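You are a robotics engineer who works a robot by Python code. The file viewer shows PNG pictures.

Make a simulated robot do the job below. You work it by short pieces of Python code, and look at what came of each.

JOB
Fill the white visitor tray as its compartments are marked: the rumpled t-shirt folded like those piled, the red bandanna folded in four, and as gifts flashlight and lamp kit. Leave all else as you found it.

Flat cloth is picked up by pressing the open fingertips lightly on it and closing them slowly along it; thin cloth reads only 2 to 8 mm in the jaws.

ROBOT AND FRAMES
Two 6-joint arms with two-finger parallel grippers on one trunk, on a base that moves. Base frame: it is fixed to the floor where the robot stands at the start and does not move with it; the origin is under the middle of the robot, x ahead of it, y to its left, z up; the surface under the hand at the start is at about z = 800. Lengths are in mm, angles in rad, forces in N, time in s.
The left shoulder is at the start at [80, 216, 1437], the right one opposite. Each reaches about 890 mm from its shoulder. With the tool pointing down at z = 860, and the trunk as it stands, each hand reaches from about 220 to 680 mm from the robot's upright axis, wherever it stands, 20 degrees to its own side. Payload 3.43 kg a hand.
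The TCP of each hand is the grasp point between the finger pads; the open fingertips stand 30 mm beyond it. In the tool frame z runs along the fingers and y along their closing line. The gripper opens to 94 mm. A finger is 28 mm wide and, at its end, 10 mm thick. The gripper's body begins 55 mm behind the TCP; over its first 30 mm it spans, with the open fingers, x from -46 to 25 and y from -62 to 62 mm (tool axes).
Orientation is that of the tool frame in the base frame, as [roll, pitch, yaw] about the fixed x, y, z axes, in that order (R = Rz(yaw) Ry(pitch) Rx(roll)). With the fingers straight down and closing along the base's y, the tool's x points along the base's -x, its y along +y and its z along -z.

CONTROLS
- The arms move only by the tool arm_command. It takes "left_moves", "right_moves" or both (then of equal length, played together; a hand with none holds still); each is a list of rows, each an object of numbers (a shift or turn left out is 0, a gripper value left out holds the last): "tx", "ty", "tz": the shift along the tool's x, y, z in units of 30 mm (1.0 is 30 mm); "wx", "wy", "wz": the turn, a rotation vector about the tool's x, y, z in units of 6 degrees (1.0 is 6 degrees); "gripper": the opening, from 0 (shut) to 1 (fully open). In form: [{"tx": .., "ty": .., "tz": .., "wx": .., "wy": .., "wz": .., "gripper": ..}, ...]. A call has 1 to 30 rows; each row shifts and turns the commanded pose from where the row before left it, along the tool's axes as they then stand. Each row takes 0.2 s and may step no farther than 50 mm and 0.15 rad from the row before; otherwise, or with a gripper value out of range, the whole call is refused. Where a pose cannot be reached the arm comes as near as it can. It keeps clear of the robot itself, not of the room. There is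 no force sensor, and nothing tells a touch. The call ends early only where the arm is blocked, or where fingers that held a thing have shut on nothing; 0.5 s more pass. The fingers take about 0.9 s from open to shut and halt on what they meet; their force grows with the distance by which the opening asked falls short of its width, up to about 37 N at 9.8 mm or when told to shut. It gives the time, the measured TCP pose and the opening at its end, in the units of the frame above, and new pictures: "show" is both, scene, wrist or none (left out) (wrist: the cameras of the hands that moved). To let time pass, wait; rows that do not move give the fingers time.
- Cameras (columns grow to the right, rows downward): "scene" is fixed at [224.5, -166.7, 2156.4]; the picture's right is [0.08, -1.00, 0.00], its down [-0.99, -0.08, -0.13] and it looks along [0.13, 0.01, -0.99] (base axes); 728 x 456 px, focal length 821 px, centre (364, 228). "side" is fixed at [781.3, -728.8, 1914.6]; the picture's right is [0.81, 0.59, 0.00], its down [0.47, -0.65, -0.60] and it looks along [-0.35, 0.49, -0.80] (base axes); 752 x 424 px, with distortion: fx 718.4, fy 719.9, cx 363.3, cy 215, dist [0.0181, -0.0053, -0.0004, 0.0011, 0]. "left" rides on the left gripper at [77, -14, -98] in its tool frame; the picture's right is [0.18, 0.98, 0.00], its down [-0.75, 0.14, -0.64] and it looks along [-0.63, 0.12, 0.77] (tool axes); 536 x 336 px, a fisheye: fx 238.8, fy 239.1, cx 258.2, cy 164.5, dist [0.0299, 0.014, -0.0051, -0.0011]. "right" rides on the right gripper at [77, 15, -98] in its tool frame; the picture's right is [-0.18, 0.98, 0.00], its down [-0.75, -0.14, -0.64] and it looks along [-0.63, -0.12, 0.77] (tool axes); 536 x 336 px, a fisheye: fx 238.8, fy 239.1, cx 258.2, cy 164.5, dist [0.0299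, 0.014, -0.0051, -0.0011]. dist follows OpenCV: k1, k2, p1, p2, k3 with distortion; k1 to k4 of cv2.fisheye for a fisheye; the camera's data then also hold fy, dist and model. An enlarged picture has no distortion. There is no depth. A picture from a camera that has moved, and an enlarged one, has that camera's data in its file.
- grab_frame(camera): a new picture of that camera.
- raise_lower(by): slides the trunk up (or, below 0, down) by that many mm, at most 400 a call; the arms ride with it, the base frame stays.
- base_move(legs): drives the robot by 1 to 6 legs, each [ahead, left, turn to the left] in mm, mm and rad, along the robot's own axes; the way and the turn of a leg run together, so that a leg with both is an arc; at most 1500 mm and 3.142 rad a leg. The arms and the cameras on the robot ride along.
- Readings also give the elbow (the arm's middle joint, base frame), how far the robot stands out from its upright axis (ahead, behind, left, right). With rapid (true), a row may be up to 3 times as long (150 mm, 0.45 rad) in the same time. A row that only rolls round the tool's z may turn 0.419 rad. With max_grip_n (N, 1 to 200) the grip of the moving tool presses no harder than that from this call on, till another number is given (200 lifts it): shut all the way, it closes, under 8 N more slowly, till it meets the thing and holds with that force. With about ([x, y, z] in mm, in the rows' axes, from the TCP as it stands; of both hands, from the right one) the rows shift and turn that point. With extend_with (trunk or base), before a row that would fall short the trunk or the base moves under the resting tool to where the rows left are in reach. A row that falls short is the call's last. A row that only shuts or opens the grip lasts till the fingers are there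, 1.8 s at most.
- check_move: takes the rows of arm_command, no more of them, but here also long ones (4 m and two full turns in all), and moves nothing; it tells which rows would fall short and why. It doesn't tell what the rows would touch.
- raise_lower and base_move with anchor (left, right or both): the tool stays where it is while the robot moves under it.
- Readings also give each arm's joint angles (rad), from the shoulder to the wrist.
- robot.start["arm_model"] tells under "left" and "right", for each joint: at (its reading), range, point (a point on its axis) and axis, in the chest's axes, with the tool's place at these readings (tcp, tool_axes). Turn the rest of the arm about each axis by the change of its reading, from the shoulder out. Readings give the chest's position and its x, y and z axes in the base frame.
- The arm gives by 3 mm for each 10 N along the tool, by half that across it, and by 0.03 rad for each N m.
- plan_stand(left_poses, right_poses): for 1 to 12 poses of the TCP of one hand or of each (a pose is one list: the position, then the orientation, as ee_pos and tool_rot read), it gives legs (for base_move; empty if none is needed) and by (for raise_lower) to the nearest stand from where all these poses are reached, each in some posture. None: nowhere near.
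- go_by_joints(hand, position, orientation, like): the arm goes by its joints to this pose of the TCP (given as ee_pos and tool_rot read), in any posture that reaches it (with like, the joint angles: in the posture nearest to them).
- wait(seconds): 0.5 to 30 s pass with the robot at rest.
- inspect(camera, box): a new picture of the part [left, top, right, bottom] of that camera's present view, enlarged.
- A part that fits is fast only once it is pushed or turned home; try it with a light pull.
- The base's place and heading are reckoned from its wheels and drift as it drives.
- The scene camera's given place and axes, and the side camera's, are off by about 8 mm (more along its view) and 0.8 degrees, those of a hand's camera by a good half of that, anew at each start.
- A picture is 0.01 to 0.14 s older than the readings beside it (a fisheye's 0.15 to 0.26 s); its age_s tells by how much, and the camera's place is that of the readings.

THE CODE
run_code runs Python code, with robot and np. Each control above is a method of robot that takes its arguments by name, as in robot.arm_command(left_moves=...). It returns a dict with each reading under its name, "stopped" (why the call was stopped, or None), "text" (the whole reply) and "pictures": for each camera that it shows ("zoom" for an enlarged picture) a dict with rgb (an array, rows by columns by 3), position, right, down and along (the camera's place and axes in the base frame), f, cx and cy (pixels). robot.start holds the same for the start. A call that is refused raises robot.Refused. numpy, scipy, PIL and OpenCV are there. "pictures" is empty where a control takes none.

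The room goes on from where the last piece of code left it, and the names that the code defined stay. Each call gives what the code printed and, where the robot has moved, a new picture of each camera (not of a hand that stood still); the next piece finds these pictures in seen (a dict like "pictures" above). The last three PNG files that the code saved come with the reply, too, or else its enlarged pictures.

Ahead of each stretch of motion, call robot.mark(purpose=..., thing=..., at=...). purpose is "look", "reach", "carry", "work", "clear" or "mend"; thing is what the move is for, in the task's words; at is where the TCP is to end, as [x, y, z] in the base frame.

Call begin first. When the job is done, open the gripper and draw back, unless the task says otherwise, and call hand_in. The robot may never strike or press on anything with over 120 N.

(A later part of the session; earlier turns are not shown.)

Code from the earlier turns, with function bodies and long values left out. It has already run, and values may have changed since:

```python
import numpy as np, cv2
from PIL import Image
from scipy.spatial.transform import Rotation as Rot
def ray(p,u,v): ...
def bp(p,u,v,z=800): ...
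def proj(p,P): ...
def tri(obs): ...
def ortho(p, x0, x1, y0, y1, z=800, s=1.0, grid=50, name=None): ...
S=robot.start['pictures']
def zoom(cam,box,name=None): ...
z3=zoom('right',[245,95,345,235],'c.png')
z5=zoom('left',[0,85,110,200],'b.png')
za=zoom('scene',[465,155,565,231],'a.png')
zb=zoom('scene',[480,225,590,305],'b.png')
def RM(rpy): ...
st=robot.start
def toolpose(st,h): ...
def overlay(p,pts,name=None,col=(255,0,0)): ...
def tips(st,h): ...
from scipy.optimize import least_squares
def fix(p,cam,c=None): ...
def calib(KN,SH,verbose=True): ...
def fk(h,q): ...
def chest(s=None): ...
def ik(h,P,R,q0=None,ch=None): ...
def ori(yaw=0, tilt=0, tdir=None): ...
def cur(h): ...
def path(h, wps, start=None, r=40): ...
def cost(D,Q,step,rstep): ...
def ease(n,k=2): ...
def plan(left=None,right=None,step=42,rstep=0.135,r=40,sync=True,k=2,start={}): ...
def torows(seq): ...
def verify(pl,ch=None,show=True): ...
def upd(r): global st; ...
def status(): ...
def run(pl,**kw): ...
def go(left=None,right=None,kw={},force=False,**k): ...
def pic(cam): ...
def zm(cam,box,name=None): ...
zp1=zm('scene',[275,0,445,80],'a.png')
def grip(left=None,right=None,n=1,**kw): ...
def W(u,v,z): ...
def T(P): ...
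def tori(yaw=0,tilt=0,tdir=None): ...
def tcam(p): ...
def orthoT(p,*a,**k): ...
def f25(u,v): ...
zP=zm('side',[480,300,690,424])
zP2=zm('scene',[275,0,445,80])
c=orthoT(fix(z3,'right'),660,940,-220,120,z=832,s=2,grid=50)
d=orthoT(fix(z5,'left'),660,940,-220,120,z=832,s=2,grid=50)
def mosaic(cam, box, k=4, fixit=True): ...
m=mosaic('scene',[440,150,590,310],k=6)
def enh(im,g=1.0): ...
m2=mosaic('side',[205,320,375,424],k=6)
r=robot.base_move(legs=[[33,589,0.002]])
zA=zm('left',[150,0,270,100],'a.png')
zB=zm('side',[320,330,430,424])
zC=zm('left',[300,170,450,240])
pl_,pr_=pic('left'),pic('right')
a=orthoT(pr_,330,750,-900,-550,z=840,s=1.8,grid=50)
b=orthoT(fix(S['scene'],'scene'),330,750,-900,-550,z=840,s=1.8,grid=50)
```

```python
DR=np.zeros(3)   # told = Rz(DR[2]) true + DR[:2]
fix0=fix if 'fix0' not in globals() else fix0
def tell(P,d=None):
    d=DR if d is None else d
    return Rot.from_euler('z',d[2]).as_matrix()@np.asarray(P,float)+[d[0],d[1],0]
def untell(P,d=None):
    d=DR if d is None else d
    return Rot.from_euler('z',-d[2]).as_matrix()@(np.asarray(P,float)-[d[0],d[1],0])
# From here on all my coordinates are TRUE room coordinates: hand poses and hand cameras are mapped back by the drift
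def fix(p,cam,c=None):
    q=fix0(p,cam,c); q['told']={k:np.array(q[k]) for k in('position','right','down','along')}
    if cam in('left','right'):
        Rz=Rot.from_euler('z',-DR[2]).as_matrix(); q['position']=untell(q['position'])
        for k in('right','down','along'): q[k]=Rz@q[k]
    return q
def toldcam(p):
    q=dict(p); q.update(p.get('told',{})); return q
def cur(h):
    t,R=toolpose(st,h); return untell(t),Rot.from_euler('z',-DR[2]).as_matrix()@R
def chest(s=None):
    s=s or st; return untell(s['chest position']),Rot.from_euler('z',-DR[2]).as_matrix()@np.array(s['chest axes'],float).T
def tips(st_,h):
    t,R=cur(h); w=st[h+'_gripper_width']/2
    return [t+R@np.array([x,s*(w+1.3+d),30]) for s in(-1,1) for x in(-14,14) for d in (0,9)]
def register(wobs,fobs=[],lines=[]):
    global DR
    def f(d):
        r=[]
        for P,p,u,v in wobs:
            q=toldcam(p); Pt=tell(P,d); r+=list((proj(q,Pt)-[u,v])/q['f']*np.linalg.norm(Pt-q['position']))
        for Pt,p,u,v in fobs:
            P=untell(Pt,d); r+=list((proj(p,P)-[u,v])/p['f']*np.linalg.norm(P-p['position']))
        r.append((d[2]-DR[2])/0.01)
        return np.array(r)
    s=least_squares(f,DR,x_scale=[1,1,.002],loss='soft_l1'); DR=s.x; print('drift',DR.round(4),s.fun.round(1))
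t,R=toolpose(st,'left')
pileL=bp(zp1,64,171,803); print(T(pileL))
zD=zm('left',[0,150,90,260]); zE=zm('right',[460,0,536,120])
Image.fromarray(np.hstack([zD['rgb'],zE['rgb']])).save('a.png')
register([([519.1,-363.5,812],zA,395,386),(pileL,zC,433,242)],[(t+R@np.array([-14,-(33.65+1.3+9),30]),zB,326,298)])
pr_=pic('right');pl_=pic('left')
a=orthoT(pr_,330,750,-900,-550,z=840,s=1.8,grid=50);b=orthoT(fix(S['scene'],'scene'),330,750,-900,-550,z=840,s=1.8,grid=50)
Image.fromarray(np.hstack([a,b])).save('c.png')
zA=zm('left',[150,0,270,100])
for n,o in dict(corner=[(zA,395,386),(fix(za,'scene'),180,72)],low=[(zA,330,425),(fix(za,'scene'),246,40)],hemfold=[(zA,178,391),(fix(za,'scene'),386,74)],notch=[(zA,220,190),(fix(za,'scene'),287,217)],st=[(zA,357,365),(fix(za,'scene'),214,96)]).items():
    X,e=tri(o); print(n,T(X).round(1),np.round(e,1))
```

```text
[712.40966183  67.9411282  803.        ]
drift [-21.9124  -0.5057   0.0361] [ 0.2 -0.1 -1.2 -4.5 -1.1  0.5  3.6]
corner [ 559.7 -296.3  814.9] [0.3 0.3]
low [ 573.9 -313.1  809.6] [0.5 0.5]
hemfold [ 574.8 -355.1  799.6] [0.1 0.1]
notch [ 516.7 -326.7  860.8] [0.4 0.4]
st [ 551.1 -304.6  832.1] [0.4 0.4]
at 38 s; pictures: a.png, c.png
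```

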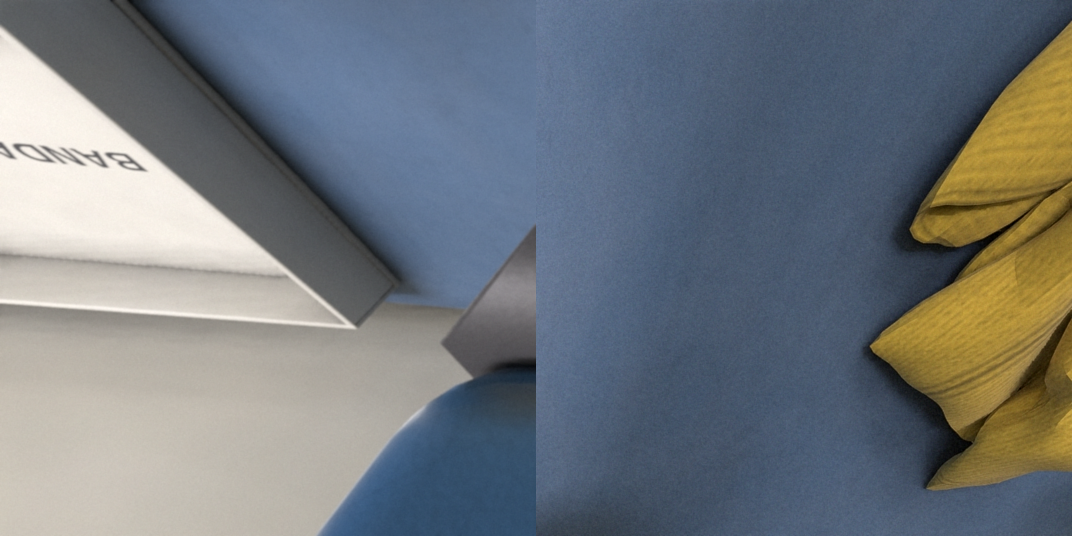

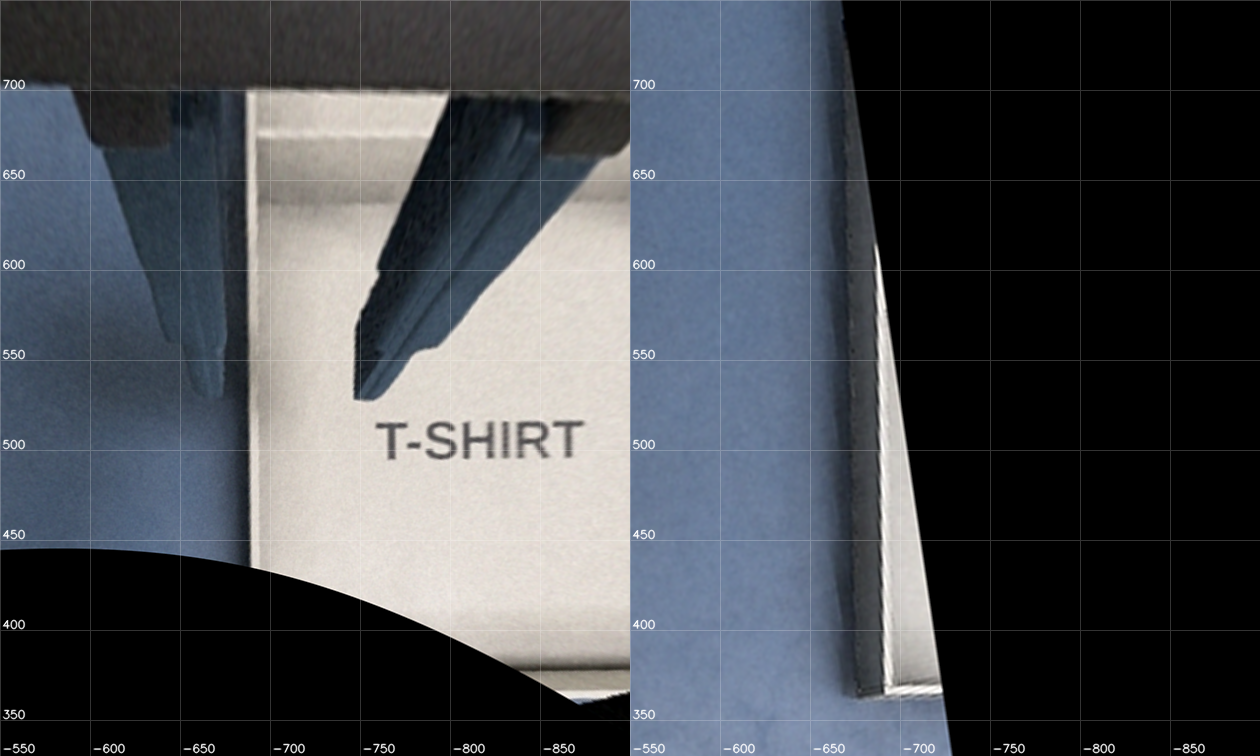

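```python
def undrift(p,d):
    q=toldcam(p); Rz=Rot.from_euler('z',-d[2]).as_matrix(); q['position']=untell(q['position'],d)
    for k in('right','down','along'): q[k]=Rz@q[k]
    return q
def register(wobs=[],fobs=[],pairs=[],lines=[],sig=0.03):
    global DR
    def f(d):
        r=[]
        for P,p,u,v in wobs:
            q=undrift(p,d); P=np.array(P,float); r+=list((proj(q,P)-[u,v])/q['f']*np.linalg.norm(P-q['position']))
        for Pt,p,u,v in fobs:
            P=untell(Pt,d); r+=list((proj(p,P)-[u,v])/p['f']*np.linalg.norm(P-p['position']))
        for (p,u,v),(p2,u2,v2) in pairs:
            q=undrift(p,d); n=np.cross(ray(q,u,v),ray(p2,u2,v2)); r.append(n@(q['position']-p2['position'])/np.linalg.norm(n))
        for (A,B),p,u,v in lines:
            q=undrift(p,d); n=np.cross(ray(q,u,v),B-A); r.append(n@(q['position']-A)/np.linalg.norm(n))
        r.append((d[2]-DR[2])/sig)
        return np.array(r)
    s=least_squares(f,DR,x_scale=[1,1,.002],loss='soft_l1'); DR=s.x; print('drift',DR.round(4),s.fun.round(1))
zbf=fix(zb,'scene'); zaf=fix(za,'scene')
wall=(W(370,-692,840),W(610,-687,840))
w1=proj(pr_,W(440,-691.3,840)); w2=proj(pr_,W(695,-690.3,840))
register([([519.1,-363.5,812],zA,395,386),(pileL,zC,433,242)],[(t+R@np.array([-14,-(33.65+1.3+9),30]),zB,326,298)],
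 [((zE,335,347),(zbf,563,93)),((zE,391,489),(zaf,386,74)),((zA,330,425),(zaf,246,40))],[(wall,pr_,*w1),(wall,pr_,*w2)])
zA=undrift(zA,DR); zE=undrift(zE,DR)
for n,o in dict(corner=[(zA,395,386),(zaf,180,72)],low=[(zA,330,425),(zaf,246,40)],hemfold=[(zA,178,391),(zaf,386,74),(zE,391,489)],notch=[(zA,220,190),(zaf,287,217)],st=[(zA,357,365),(zaf,214,96)],tipR=[(zE,335,347),(zbf,563,93)],tipR2=[(zE,374,230),(zbf,602,259)]).items():
    X,e=tri(o); print(n,T(X).round(1),np.round(e,1))
print(T(cur('left')[0]),T(cur('right')[0]),T(chest()[0]),np.degrees(np.arctan2(chest()[1][1,0],chest()[1][0,0]))+7.15)
zF=zm('right',[480,0,536,110],'a.png')
```

```text
drift [-22.4174  -1.8459   0.038 ] [-0.1  0.1 -0.6 -4.9 -1.1  0.2 -2.1  1.2  1.2  0.2  5.   0.1]
corner [ 559.6 -296.2  815.1] [0.5 0.5]
low [ 574.3 -313.2  807.7] [0.6 0.6]
hemfold [ 573.2 -354.   803.5] [0.4 0.8 0.6]
notch [ 516.9 -326.8  859.1] [0.2 0.2]
st [ 551.4 -304.6  830.7] [0.6 0.6]
tipR [ 468.2 -458.7  809.6] [1. 1.]
tipR2 [ 423.3 -476.1  816.1] [2.3 2.3]
[ 562.4086756 -270.9424854  944.9      ] [ 510.5896487  -701.15035196  930.1       ] [  34.19050523 -366.36944434 1436.9       ] -1.4365658123106009
at 38 s; pictures: a.png
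```

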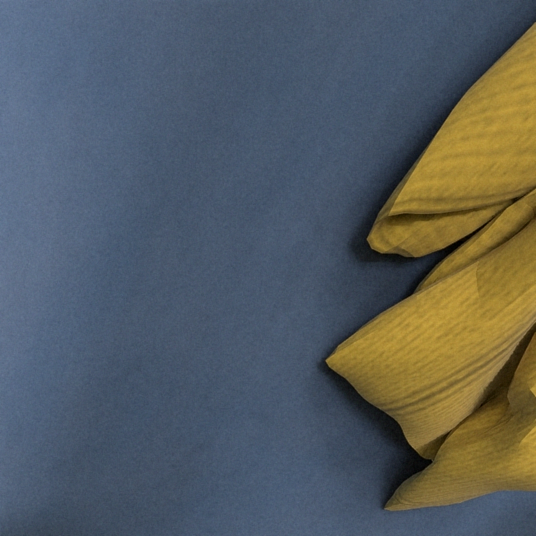

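```python
def mark(purpose,thing,at): robot.mark(purpose=purpose,thing=thing,at=[float(x) for x in tell(at)])
mark('reach','rumpled t-shirt',W(545,-311,850))
go(left=[(W(547,-309,905),tori(37),0.56),(W(545,-311,850),None,0.56)],step=30)
zA=zm('left',[170,20,350,200],'a.png')
zB=zm('side',[300,350,410,424],'b.png')
```

```text
left at [ 502.00081485 -375.51521557  850.        ] err [-0.1  0.9  0. ] rot err 0.003 w 53.1
at 40 s; pictures: scene, left, side, a.png, b.png
```

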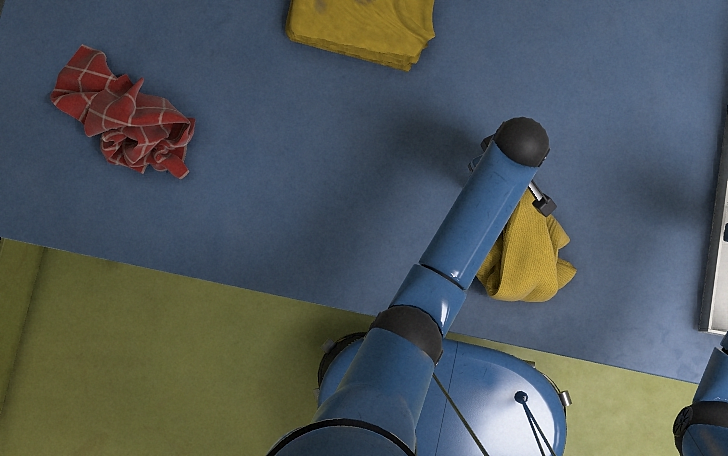

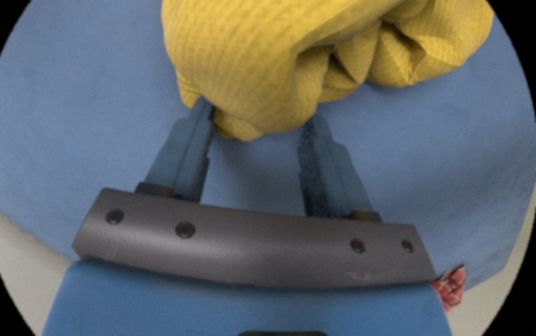

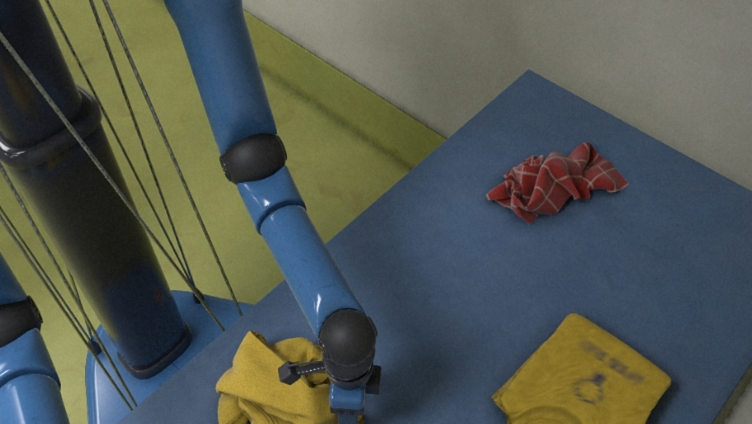

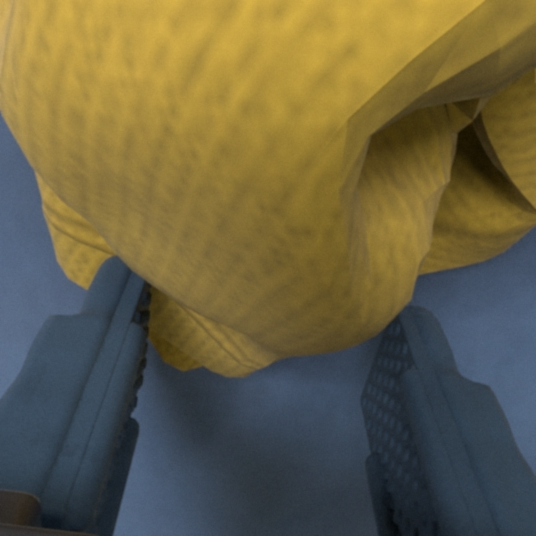

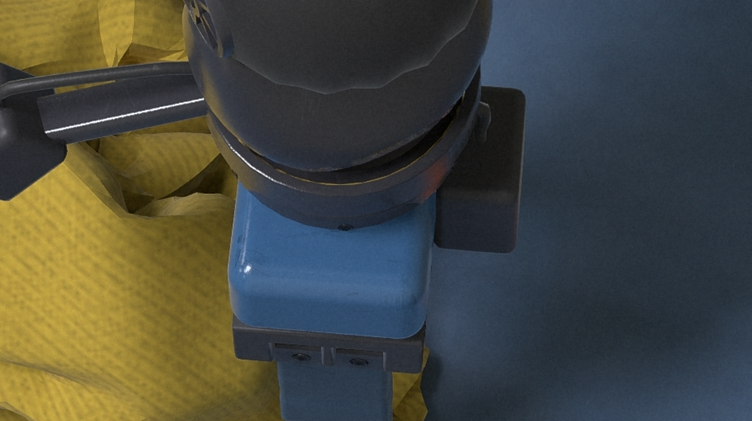

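```python
t,R=cur('left')
go(left=[(t+R@[7,0,0],None,0.15)],step=2.5,k=0)
grip(left=0)
zA=zm('left',[170,20,350,200],'a.png')
```

```text
left at [ 496.27937637 -378.5998779   849.4       ] err [ 0.4  0.4 -0.6] rot err 0.002 w 14.2
grip None 6.3 46.9 [488.3, -361.4, 849.5] [425.8, -743.6, 930.4]
at 46 s; pictures: scene, left, side, a.png
```

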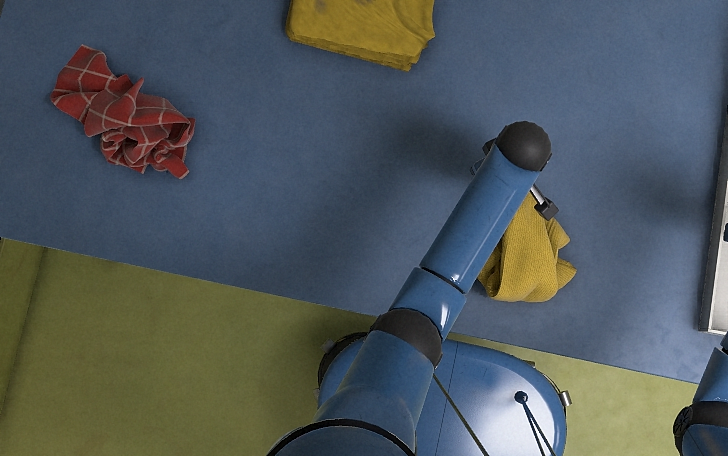

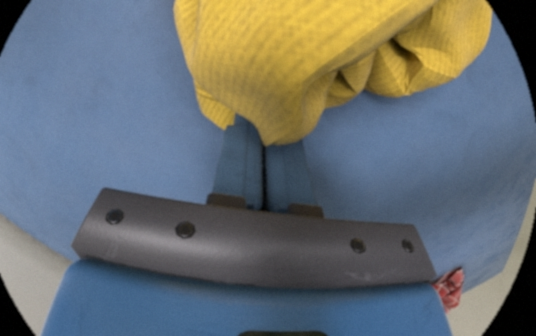

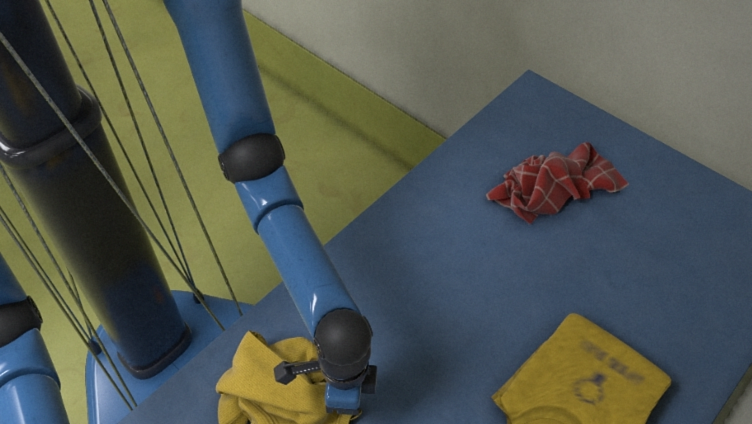

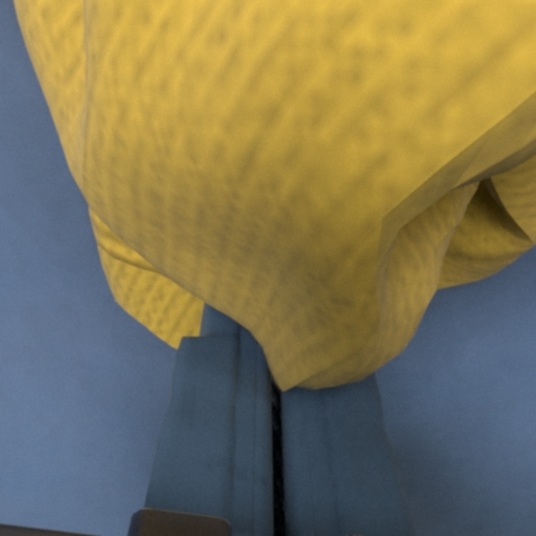

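```python
mark('work','rumpled t-shirt',W(530,-280,1420))
pl=plan(left=[(W(530,-310,980),tori(25,10)),(W(515,-300,1200),tori(0,48)),(W(530,-280,1420),tori(-15,78))],step=40)
if verify(pl): run(pl)
status()
```

```text
left rows 17 maxerr 33.7 bad [13, 14, 15, 16, 17] qmin [-0.52  0.14  0.    1.27 -0.41 -1.88 -0.01] qmax [-0.33  0.61  0.    2.57  0.   -1.55  1.01] dq 0.15 elbow end [ 312. -275. 1162.]
left [ 496.67528436 -378.71501635  849.5       ] z [-0. -0. -1.] y [-0.5   0.87 -0.  ] w 6.3 q [-0.344, 0.276, 0.0, 1.274, 0.0, -1.552, 1.014]
right [ 419.68659594 -758.26189337  930.4       ] z [-0.  0. -1.] y [0.15 0.99 0.  ] w 46.9 q [0.26, 0.185, 0.0, 1.653, 0.0, -1.84, -0.264]
t 46.0 base [-19.4, -371.8, -0.115] chest [-19.7, -368.3, 1436.9]
at 46 s; pictures: none, as the robot has not moved
```

```python
mark('work','rumpled t-shirt',W(570,-310,1420))
pl=plan(left=[(W(530,-312,980),tori(25,10)),(W(535,-312,1200),tori(0,48)),(W(570,-310,1420),tori(-15,76))],step=40)
if verify(pl): run(pl)
status()
```

```text
left rows 17 maxerr 0.0 bad [] qmin [-0.52  0.17  0.    1.27 -0.4  -1.88  0.01] qmax [-0.34  0.58  0.    2.52  0.   -1.55  1.01] dq 0.15 elbow end [ 299. -278. 1154.]
left at [ 526.30711282 -378.44162616 1420.6       ] err [-0.7  0.1  0.6] rot err 0.003 w 6.3
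left [ 526.30711282 -378.44162616 1420.6       ] z [ 0.9  -0.36 -0.24] y [ 0.37  0.93 -0.  ] w 6.3 q [-0.372, 0.579, 0.0, 2.522, -0.138, -1.773, 0.007]
right [ 419.69039863 -758.1619657   930.4       ] z [-0. -0. -1.] y [ 0.15  0.99 -0.  ] w 46.9 q [0.26, 0.185, 0.0, 1.653, 0.0, -1.84, -0.264]
t 50.5 base [-19.5, -371.8, -0.115] chest [-19.7, -368.2, 1436.9]
at 51 s; pictures: scene, left, side
```

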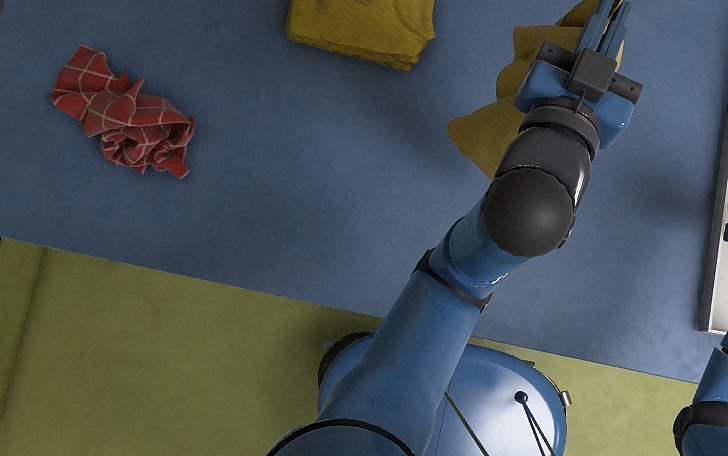

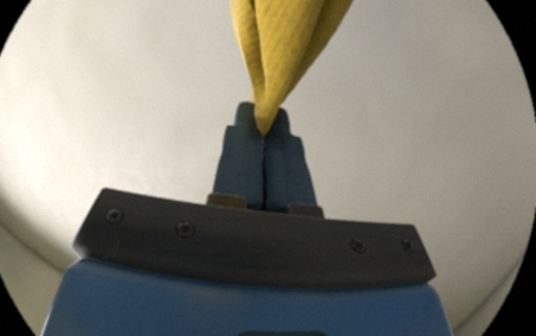

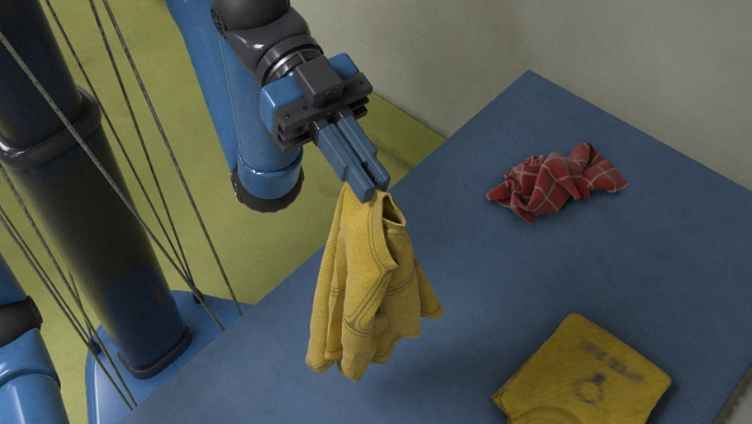

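```python
ms=mosaic('side',[290,165,460,395],k=4.5); Image.fromarray(enh(ms['rgb'])).save('a.png')
mc=mosaic('scene',[430,0,650,190],k=4); Image.fromarray(enh(mc['rgb'])).save('b.png')
pr_=pic('right'); Image.fromarray(cv2.resize(pr_['rgb'],None,fx=2,fy=2,interpolation=cv2.INTER_CUBIC)).save('c.png')
```

```text
at 56 s; pictures: a.png, b.png, c.png
```

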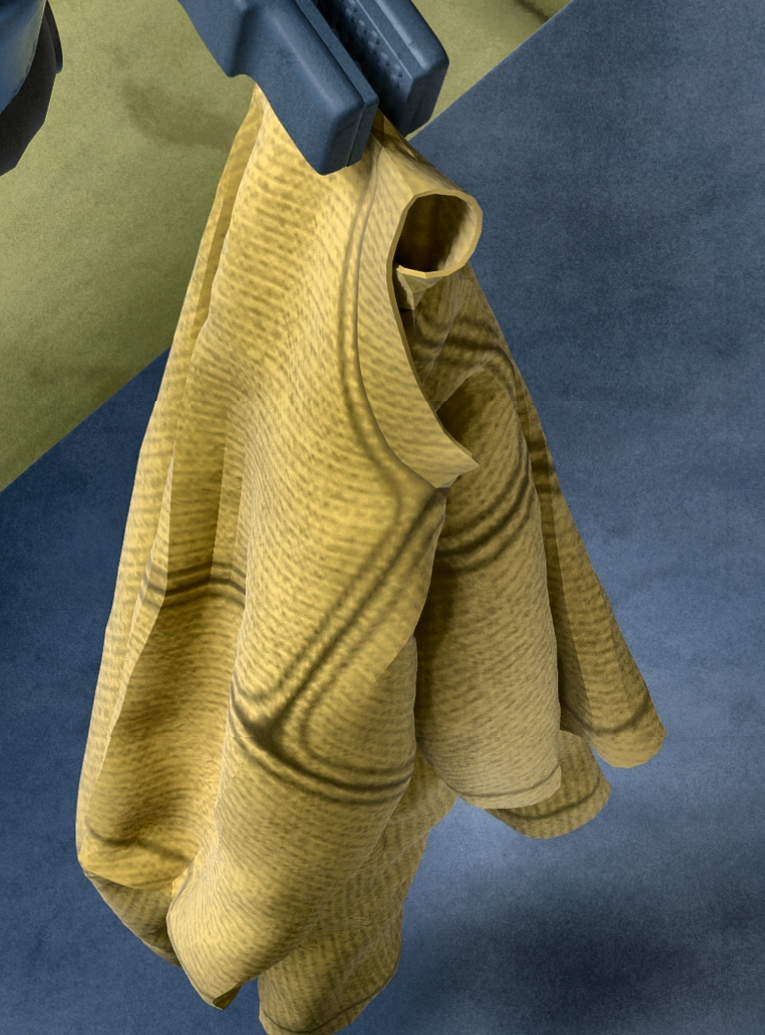

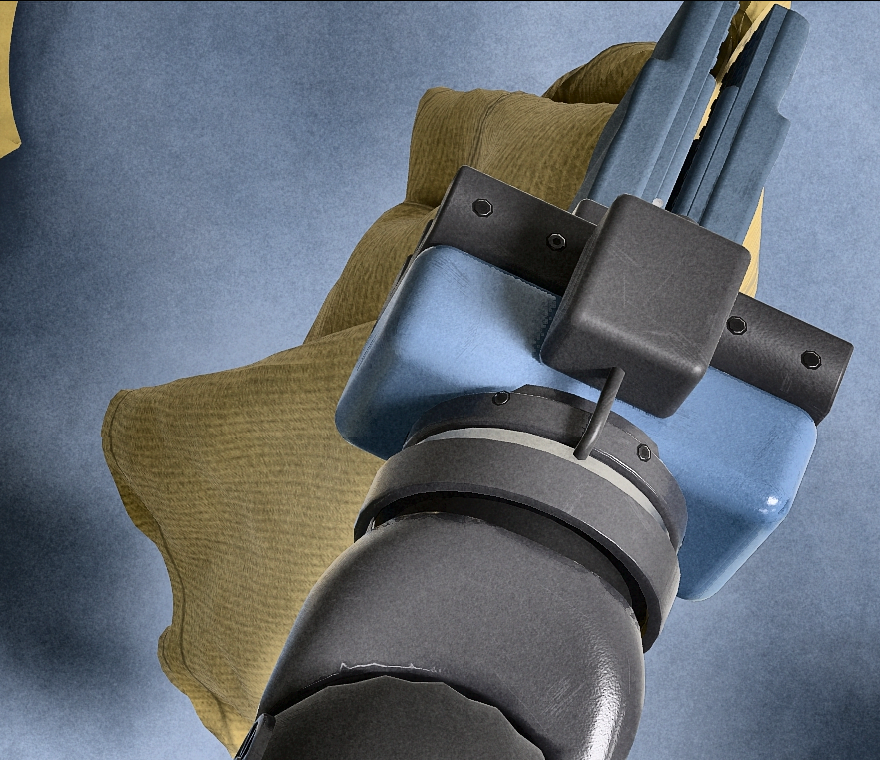

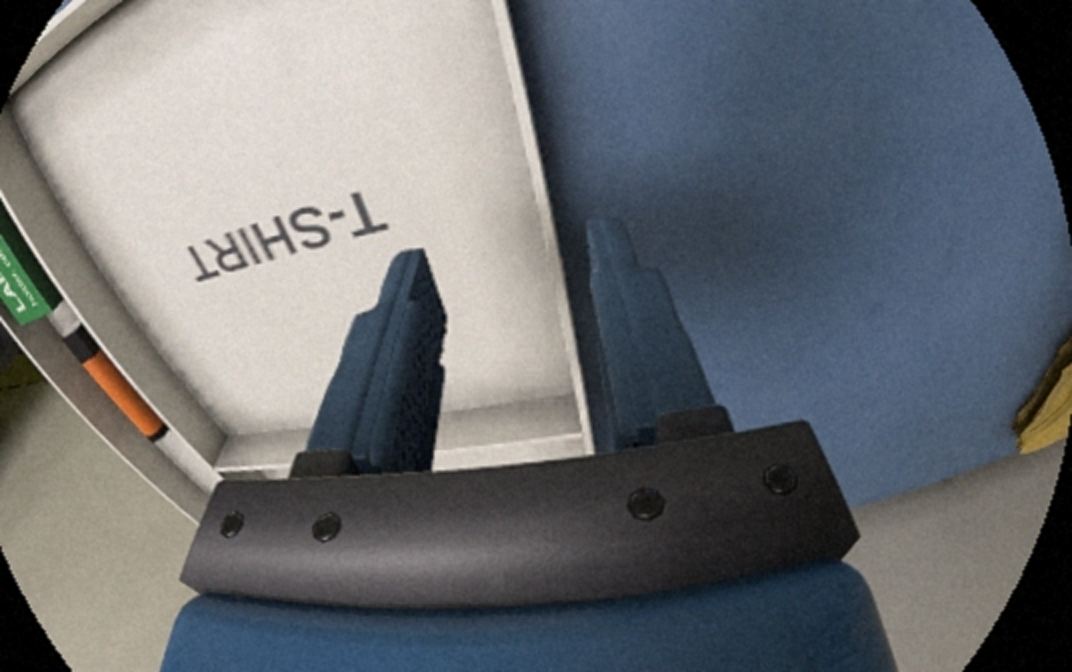

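```python
t,R=cur('left'); print(T(t+R[:,2]*20))
for n,q,zs in [('N2',(476,468),(1320,1290,1260)),('Sh2',(270,745),(1210,1180,1150)),('sleeve',(220,1005),(1100,1060,1020)),('hemlow',(300,1030),(950,900,850)),('hemR',(640,760),(1100,1000,900))]:
    print(n,[T(bp(ms,*q,z)).round().tolist() for z in zs])
ms2=zm('side',[315,330,415,400],'a.png')
Image.fromarray(np.hstack([overlay(zm('side',[330,150,410,215]),tips(st,'left'))])).save('b.png')
```

```text
[ 588.08095692 -314.97396319 1415.79171776]
N2 [[627.0, -325.0, 1320.0], [615.0, -309.0, 1290.0], [603.0, -294.0, 1260.0]]
Sh2 [[598.0, -363.0, 1210.0], [587.0, -351.0, 1180.0], [576.0, -340.0, 1150.0]]
sleeve [[600.0, -386.0, 1100.0], [587.0, -374.0, 1060.0], [574.0, -362.0, 1020.0]]
hemlow [[576.0, -330.0, 950.0], [561.0, -314.0, 900.0], [546.0, -299.0, 850.0]]
hemR [[637.0, -253.0, 1100.0], [609.0, -207.0, 1000.0], [581.0, -160.0, 900.0]]
at 59 s; pictures: a.png, b.png
```

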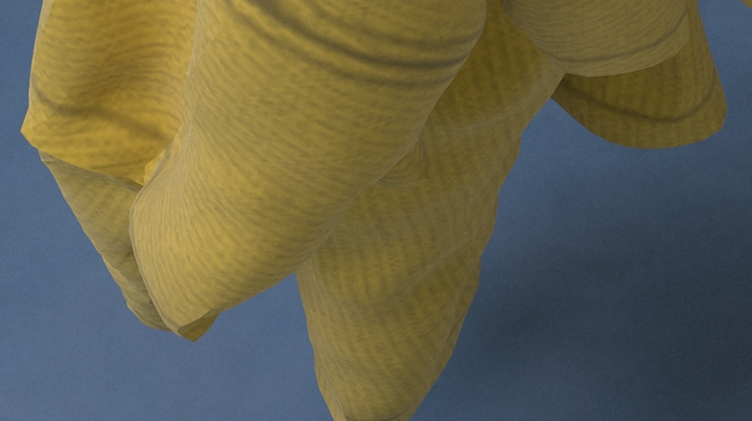

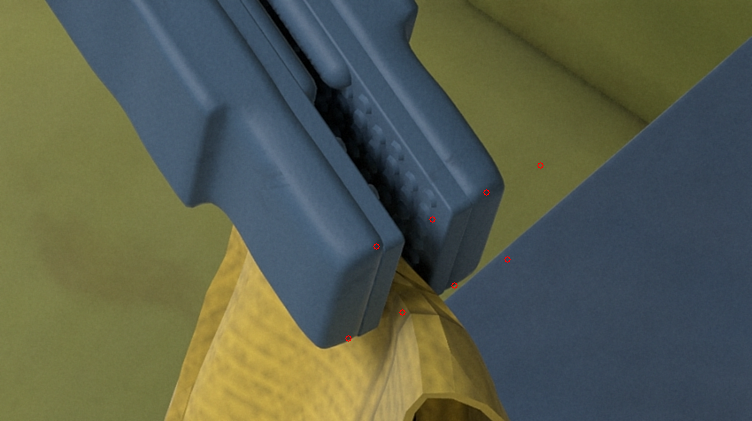

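```python
mark('reach','t-shirt shoulder',W(587,-350,1180))
for hd,tl in ((80,85),(65,85)):
    pl=plan(right=[(W(545,-600,1080),tori(40,45),0.7),(W(565 if hd==80 else 540,-470,1175),tori(hd,tl),0.7)],step=42)
    print(verify(pl)); print(robot.check_move(right_moves=torows(pl['right']))['text'])
```

```text
right rows 18 maxerr 0.0 bad [] qmin [ 0.18  0.06  0.    1.65 -0.   -1.84 -1.15] qmax [ 0.31  0.25  0.    2.1   1.51 -1.64 -0.26] dq 0.12 elbow end [ 154. -632. 1095.]
True
every row is in reach
right rows 16 maxerr 0.0 bad [] qmin [ 0.18  0.04  0.    1.65 -0.   -1.84 -1.06] qmax [ 0.3   0.19  0.    2.11  1.38 -1.41 -0.26] dq 0.13 elbow end [  87. -609. 1077.]
True
every row is in reach
at 59 s; pictures: scene, side
```

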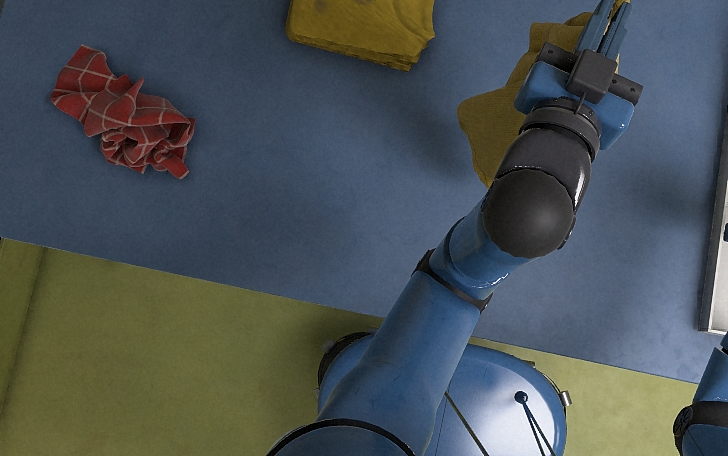

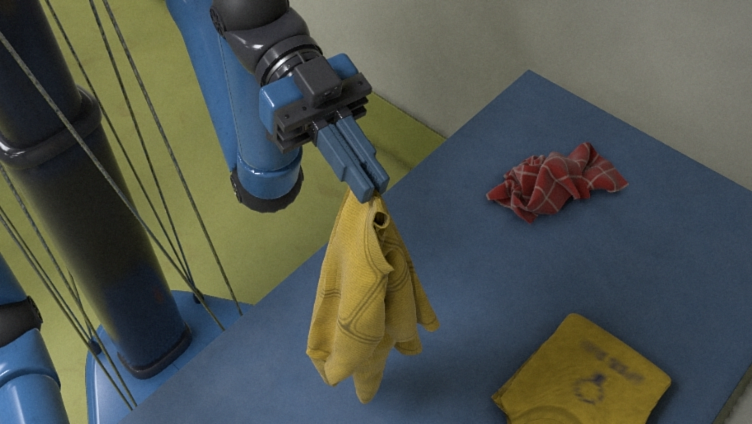

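```python
go(right=[(W(545,-600,1080),tori(40,45),0.7),(W(560,-470,1175),tori(78,86),0.7)],step=42)
pr_=pic('right'); ms=mosaic('side',[270,165,460,415],k=4)
Image.fromarray(enh(ms['rgb'])).save('a.png'); zR=zm('right',[140,0,380,200]); Image.fromarray(enh(zR['rgb'])).save('b.png')
```

```text
STOPPED stopped in row 1 (left hand): the held thing left the tool; the commanded pose is now the measured one
time: 62.5
left_ee_pos: [517.3, -360.4, 1419.9]
left_tool_rot: [-3.136, 1.328, 2.803]
left_gripper_width: 0.0
left_joint angles: [-0.375, 0.576, 0.0, 2.524, -0.14, -1.772, 0.007]
left_elbow: [286.0, -270.0, 1153.0]
right_ee_pos: [427.1, -741.3, 934.1]
right_tool_rot: [3.136, 0.016, 3.051]
right_gripper_width: 46.9
right_joint angles: [0.258, 0.18, 0.0, 1.672, 0.009, -1.838, -0.276]
right_elbow: [130.0, -628.0, 1087.0]
right joints allow a turn about the tool's z of: [3.142, -2.618]
trunk travel left (down, up): [-768.0, 72.0]
robot x, y, heading: [-19.4, -371.8, -0.115]
stands out: [570.0, 360.0, 350.0, 370.0]
chest position: [-19.9, -368.2, 1436.9]
chest axes: [[0.9938, -0.1115, -0.0001], [0.1115, 0.9938, 0.0], [0.0001, 0.0, 1.0]]
stopped in row 1 (left hand): the held thing left the tool; the commanded pose is now the measured one
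at 62 s; pictures: scene, right, left, side, a.png, b.png
```

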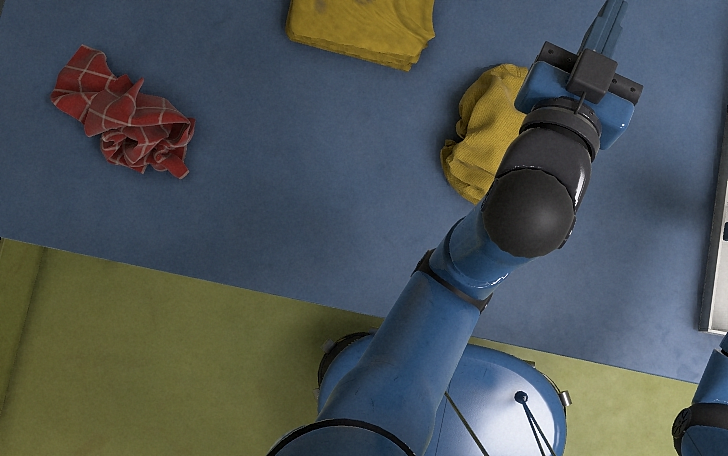

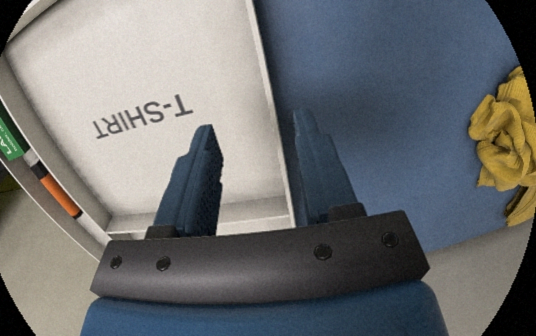

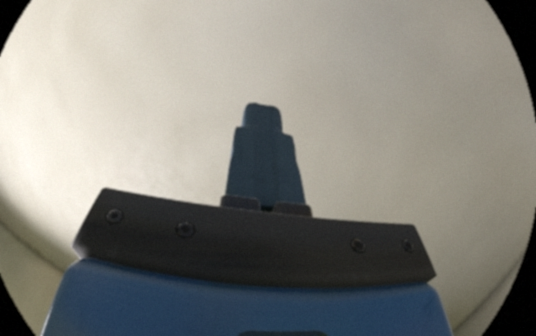

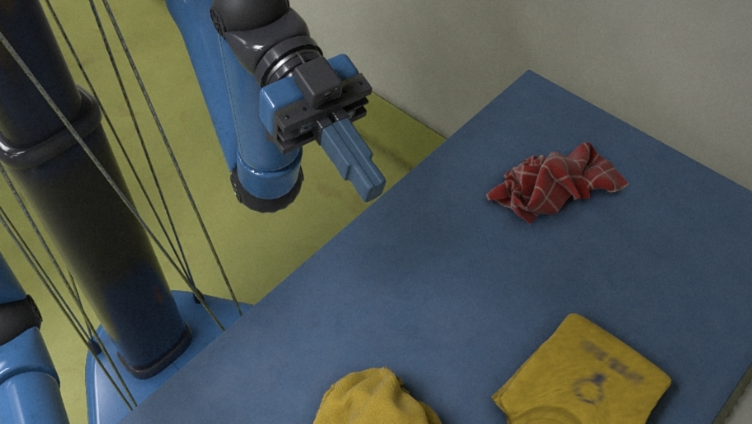

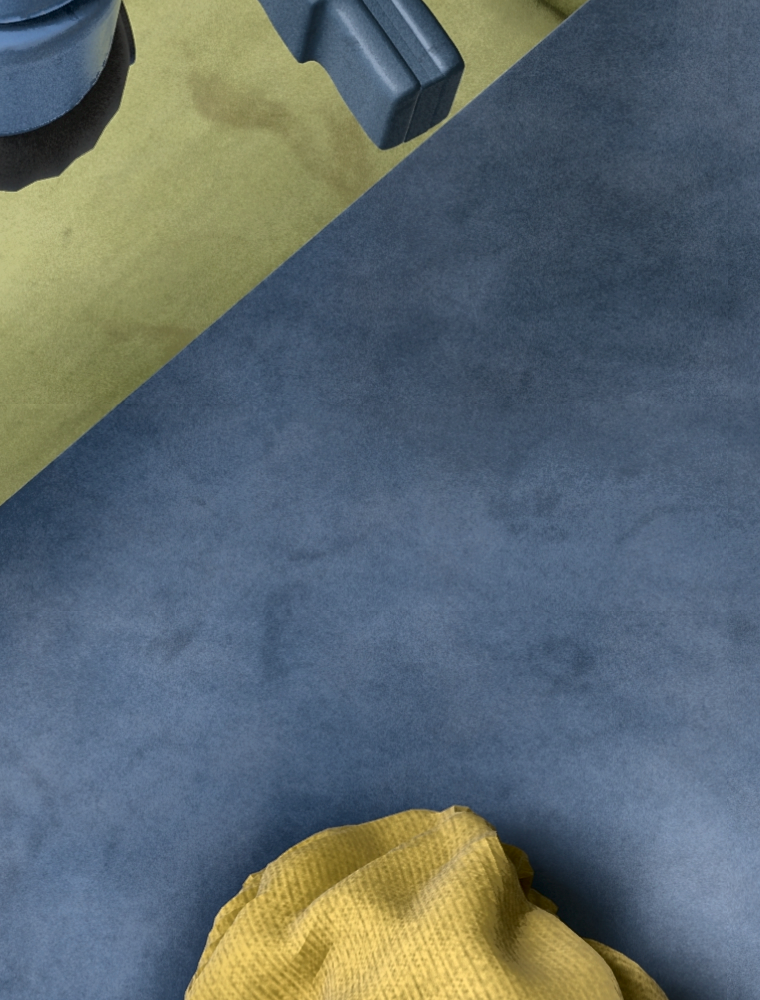

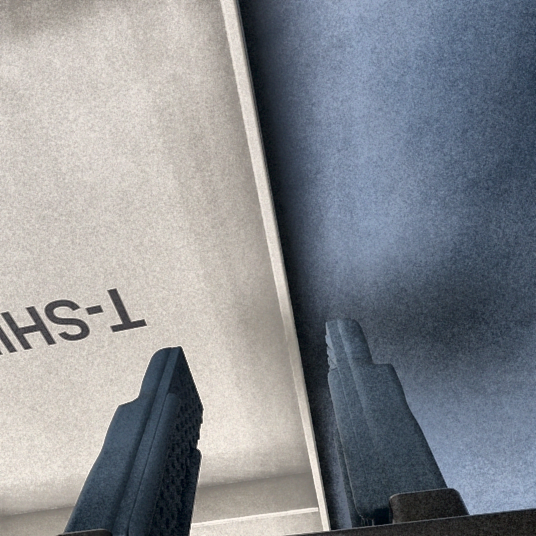

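```python
mark('mend','rumpled t-shirt',W(520,-120,960))
go(left=[(W(550,-220,1180),tori(-5,42),0.5),(W(520,-120,960),tori(0,5),0.7)],step=46)
m=mosaic('scene',[425,45,595,225],k=6)
Image.fromarray(enh(orthoT(m,440,760,-450,-140,z=830,s=3.3,grid=50))).save('a.png')
m2=mosaic('side',[300,355,460,424],k=6); Image.fromarray(enh(m2['rgb'])).save('b.png')
zR=zm('right',[460,55,536,235]); zL=zm('left',[20,0,220,200]); Image.fromarray(np.hstack([enh(zR['rgb']),enh(zL['rgb'])])).save('c.png')
```

```text
left at [ 501.08129805 -184.04175921  959.5       ] err [ 0.1 -0.3 -0.5] rot err 0.005 w 65.0
at 65 s; pictures: scene, left, side, a.png, b.png, c.png
```

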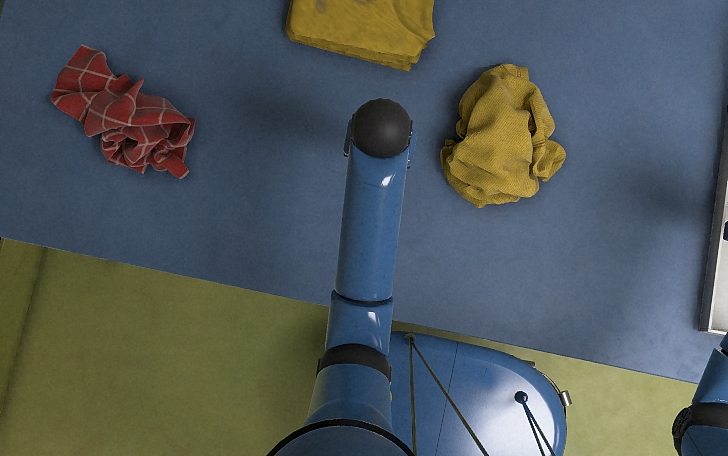

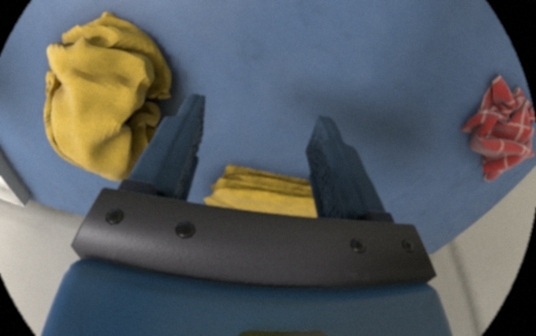

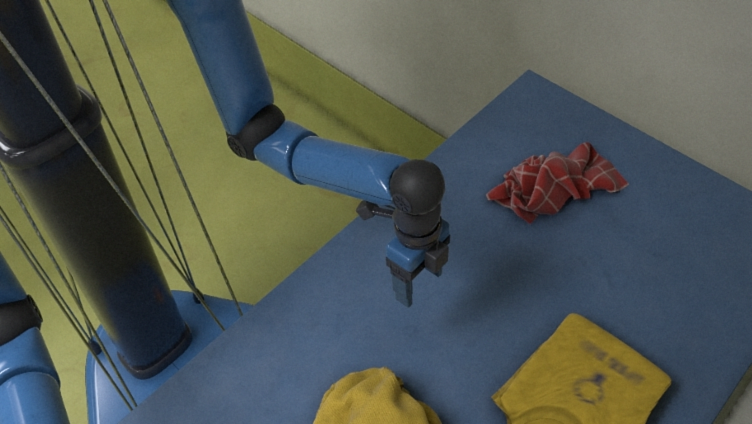

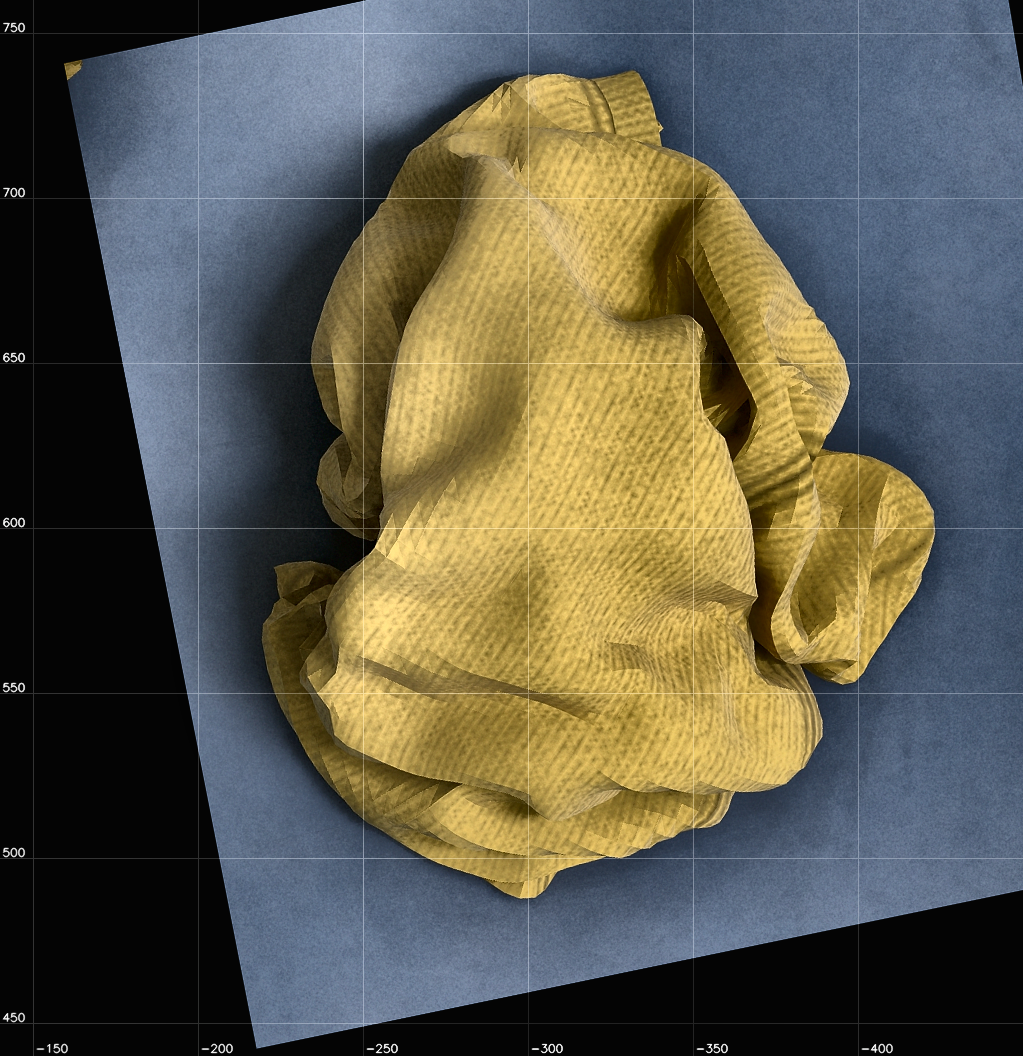

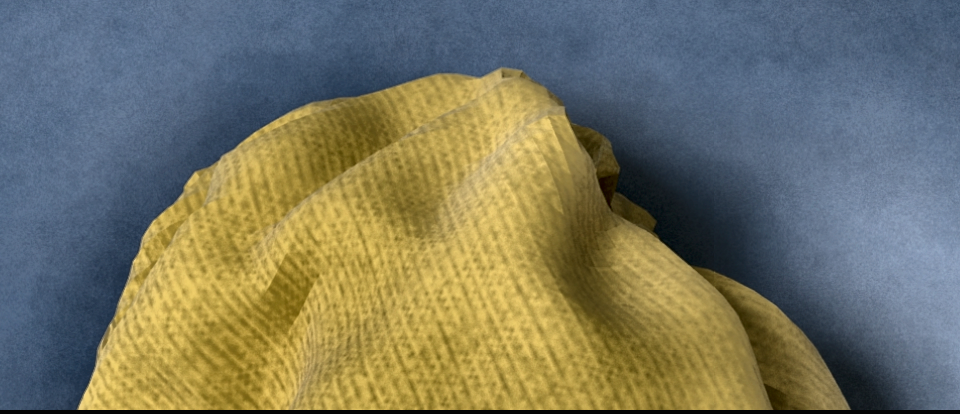

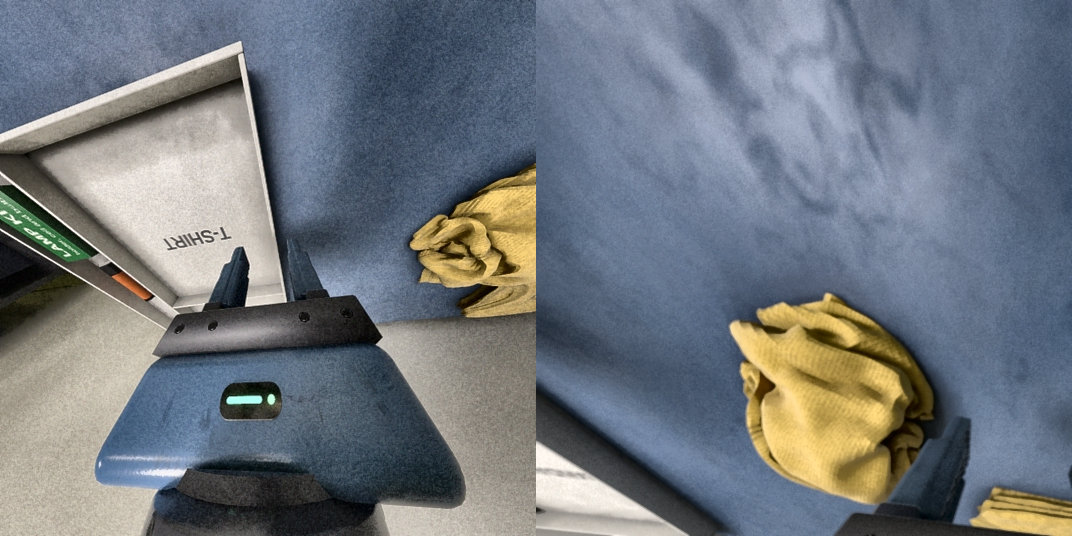

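```python
z1=zm('right',[475,90,530,150]); z2=zm('right',[475,135,530,195]); z3_=zm('left',[100,30,180,120]); z4_=zm('left',[85,100,165,185])
Image.fromarray(np.vstack([np.hstack([enh(z1['rgb']),enh(z2['rgb'])]),np.hstack([enh(z3_['rgb']),enh(z4_['rgb'])])])).save('a.png')
z5_=zm('scene',[480,60,590,130]); z6_=zm('scene',[490,118,590,188])
Image.fromarray(cv2.resize(np.vstack([enh(z5_['rgb']),enh(z6_['rgb'])]),None,fx=1.3,fy=1.3,interpolation=cv2.INTER_CUBIC)).save('b.png')
```

```text
at 65 s; pictures: a.png, b.png
```

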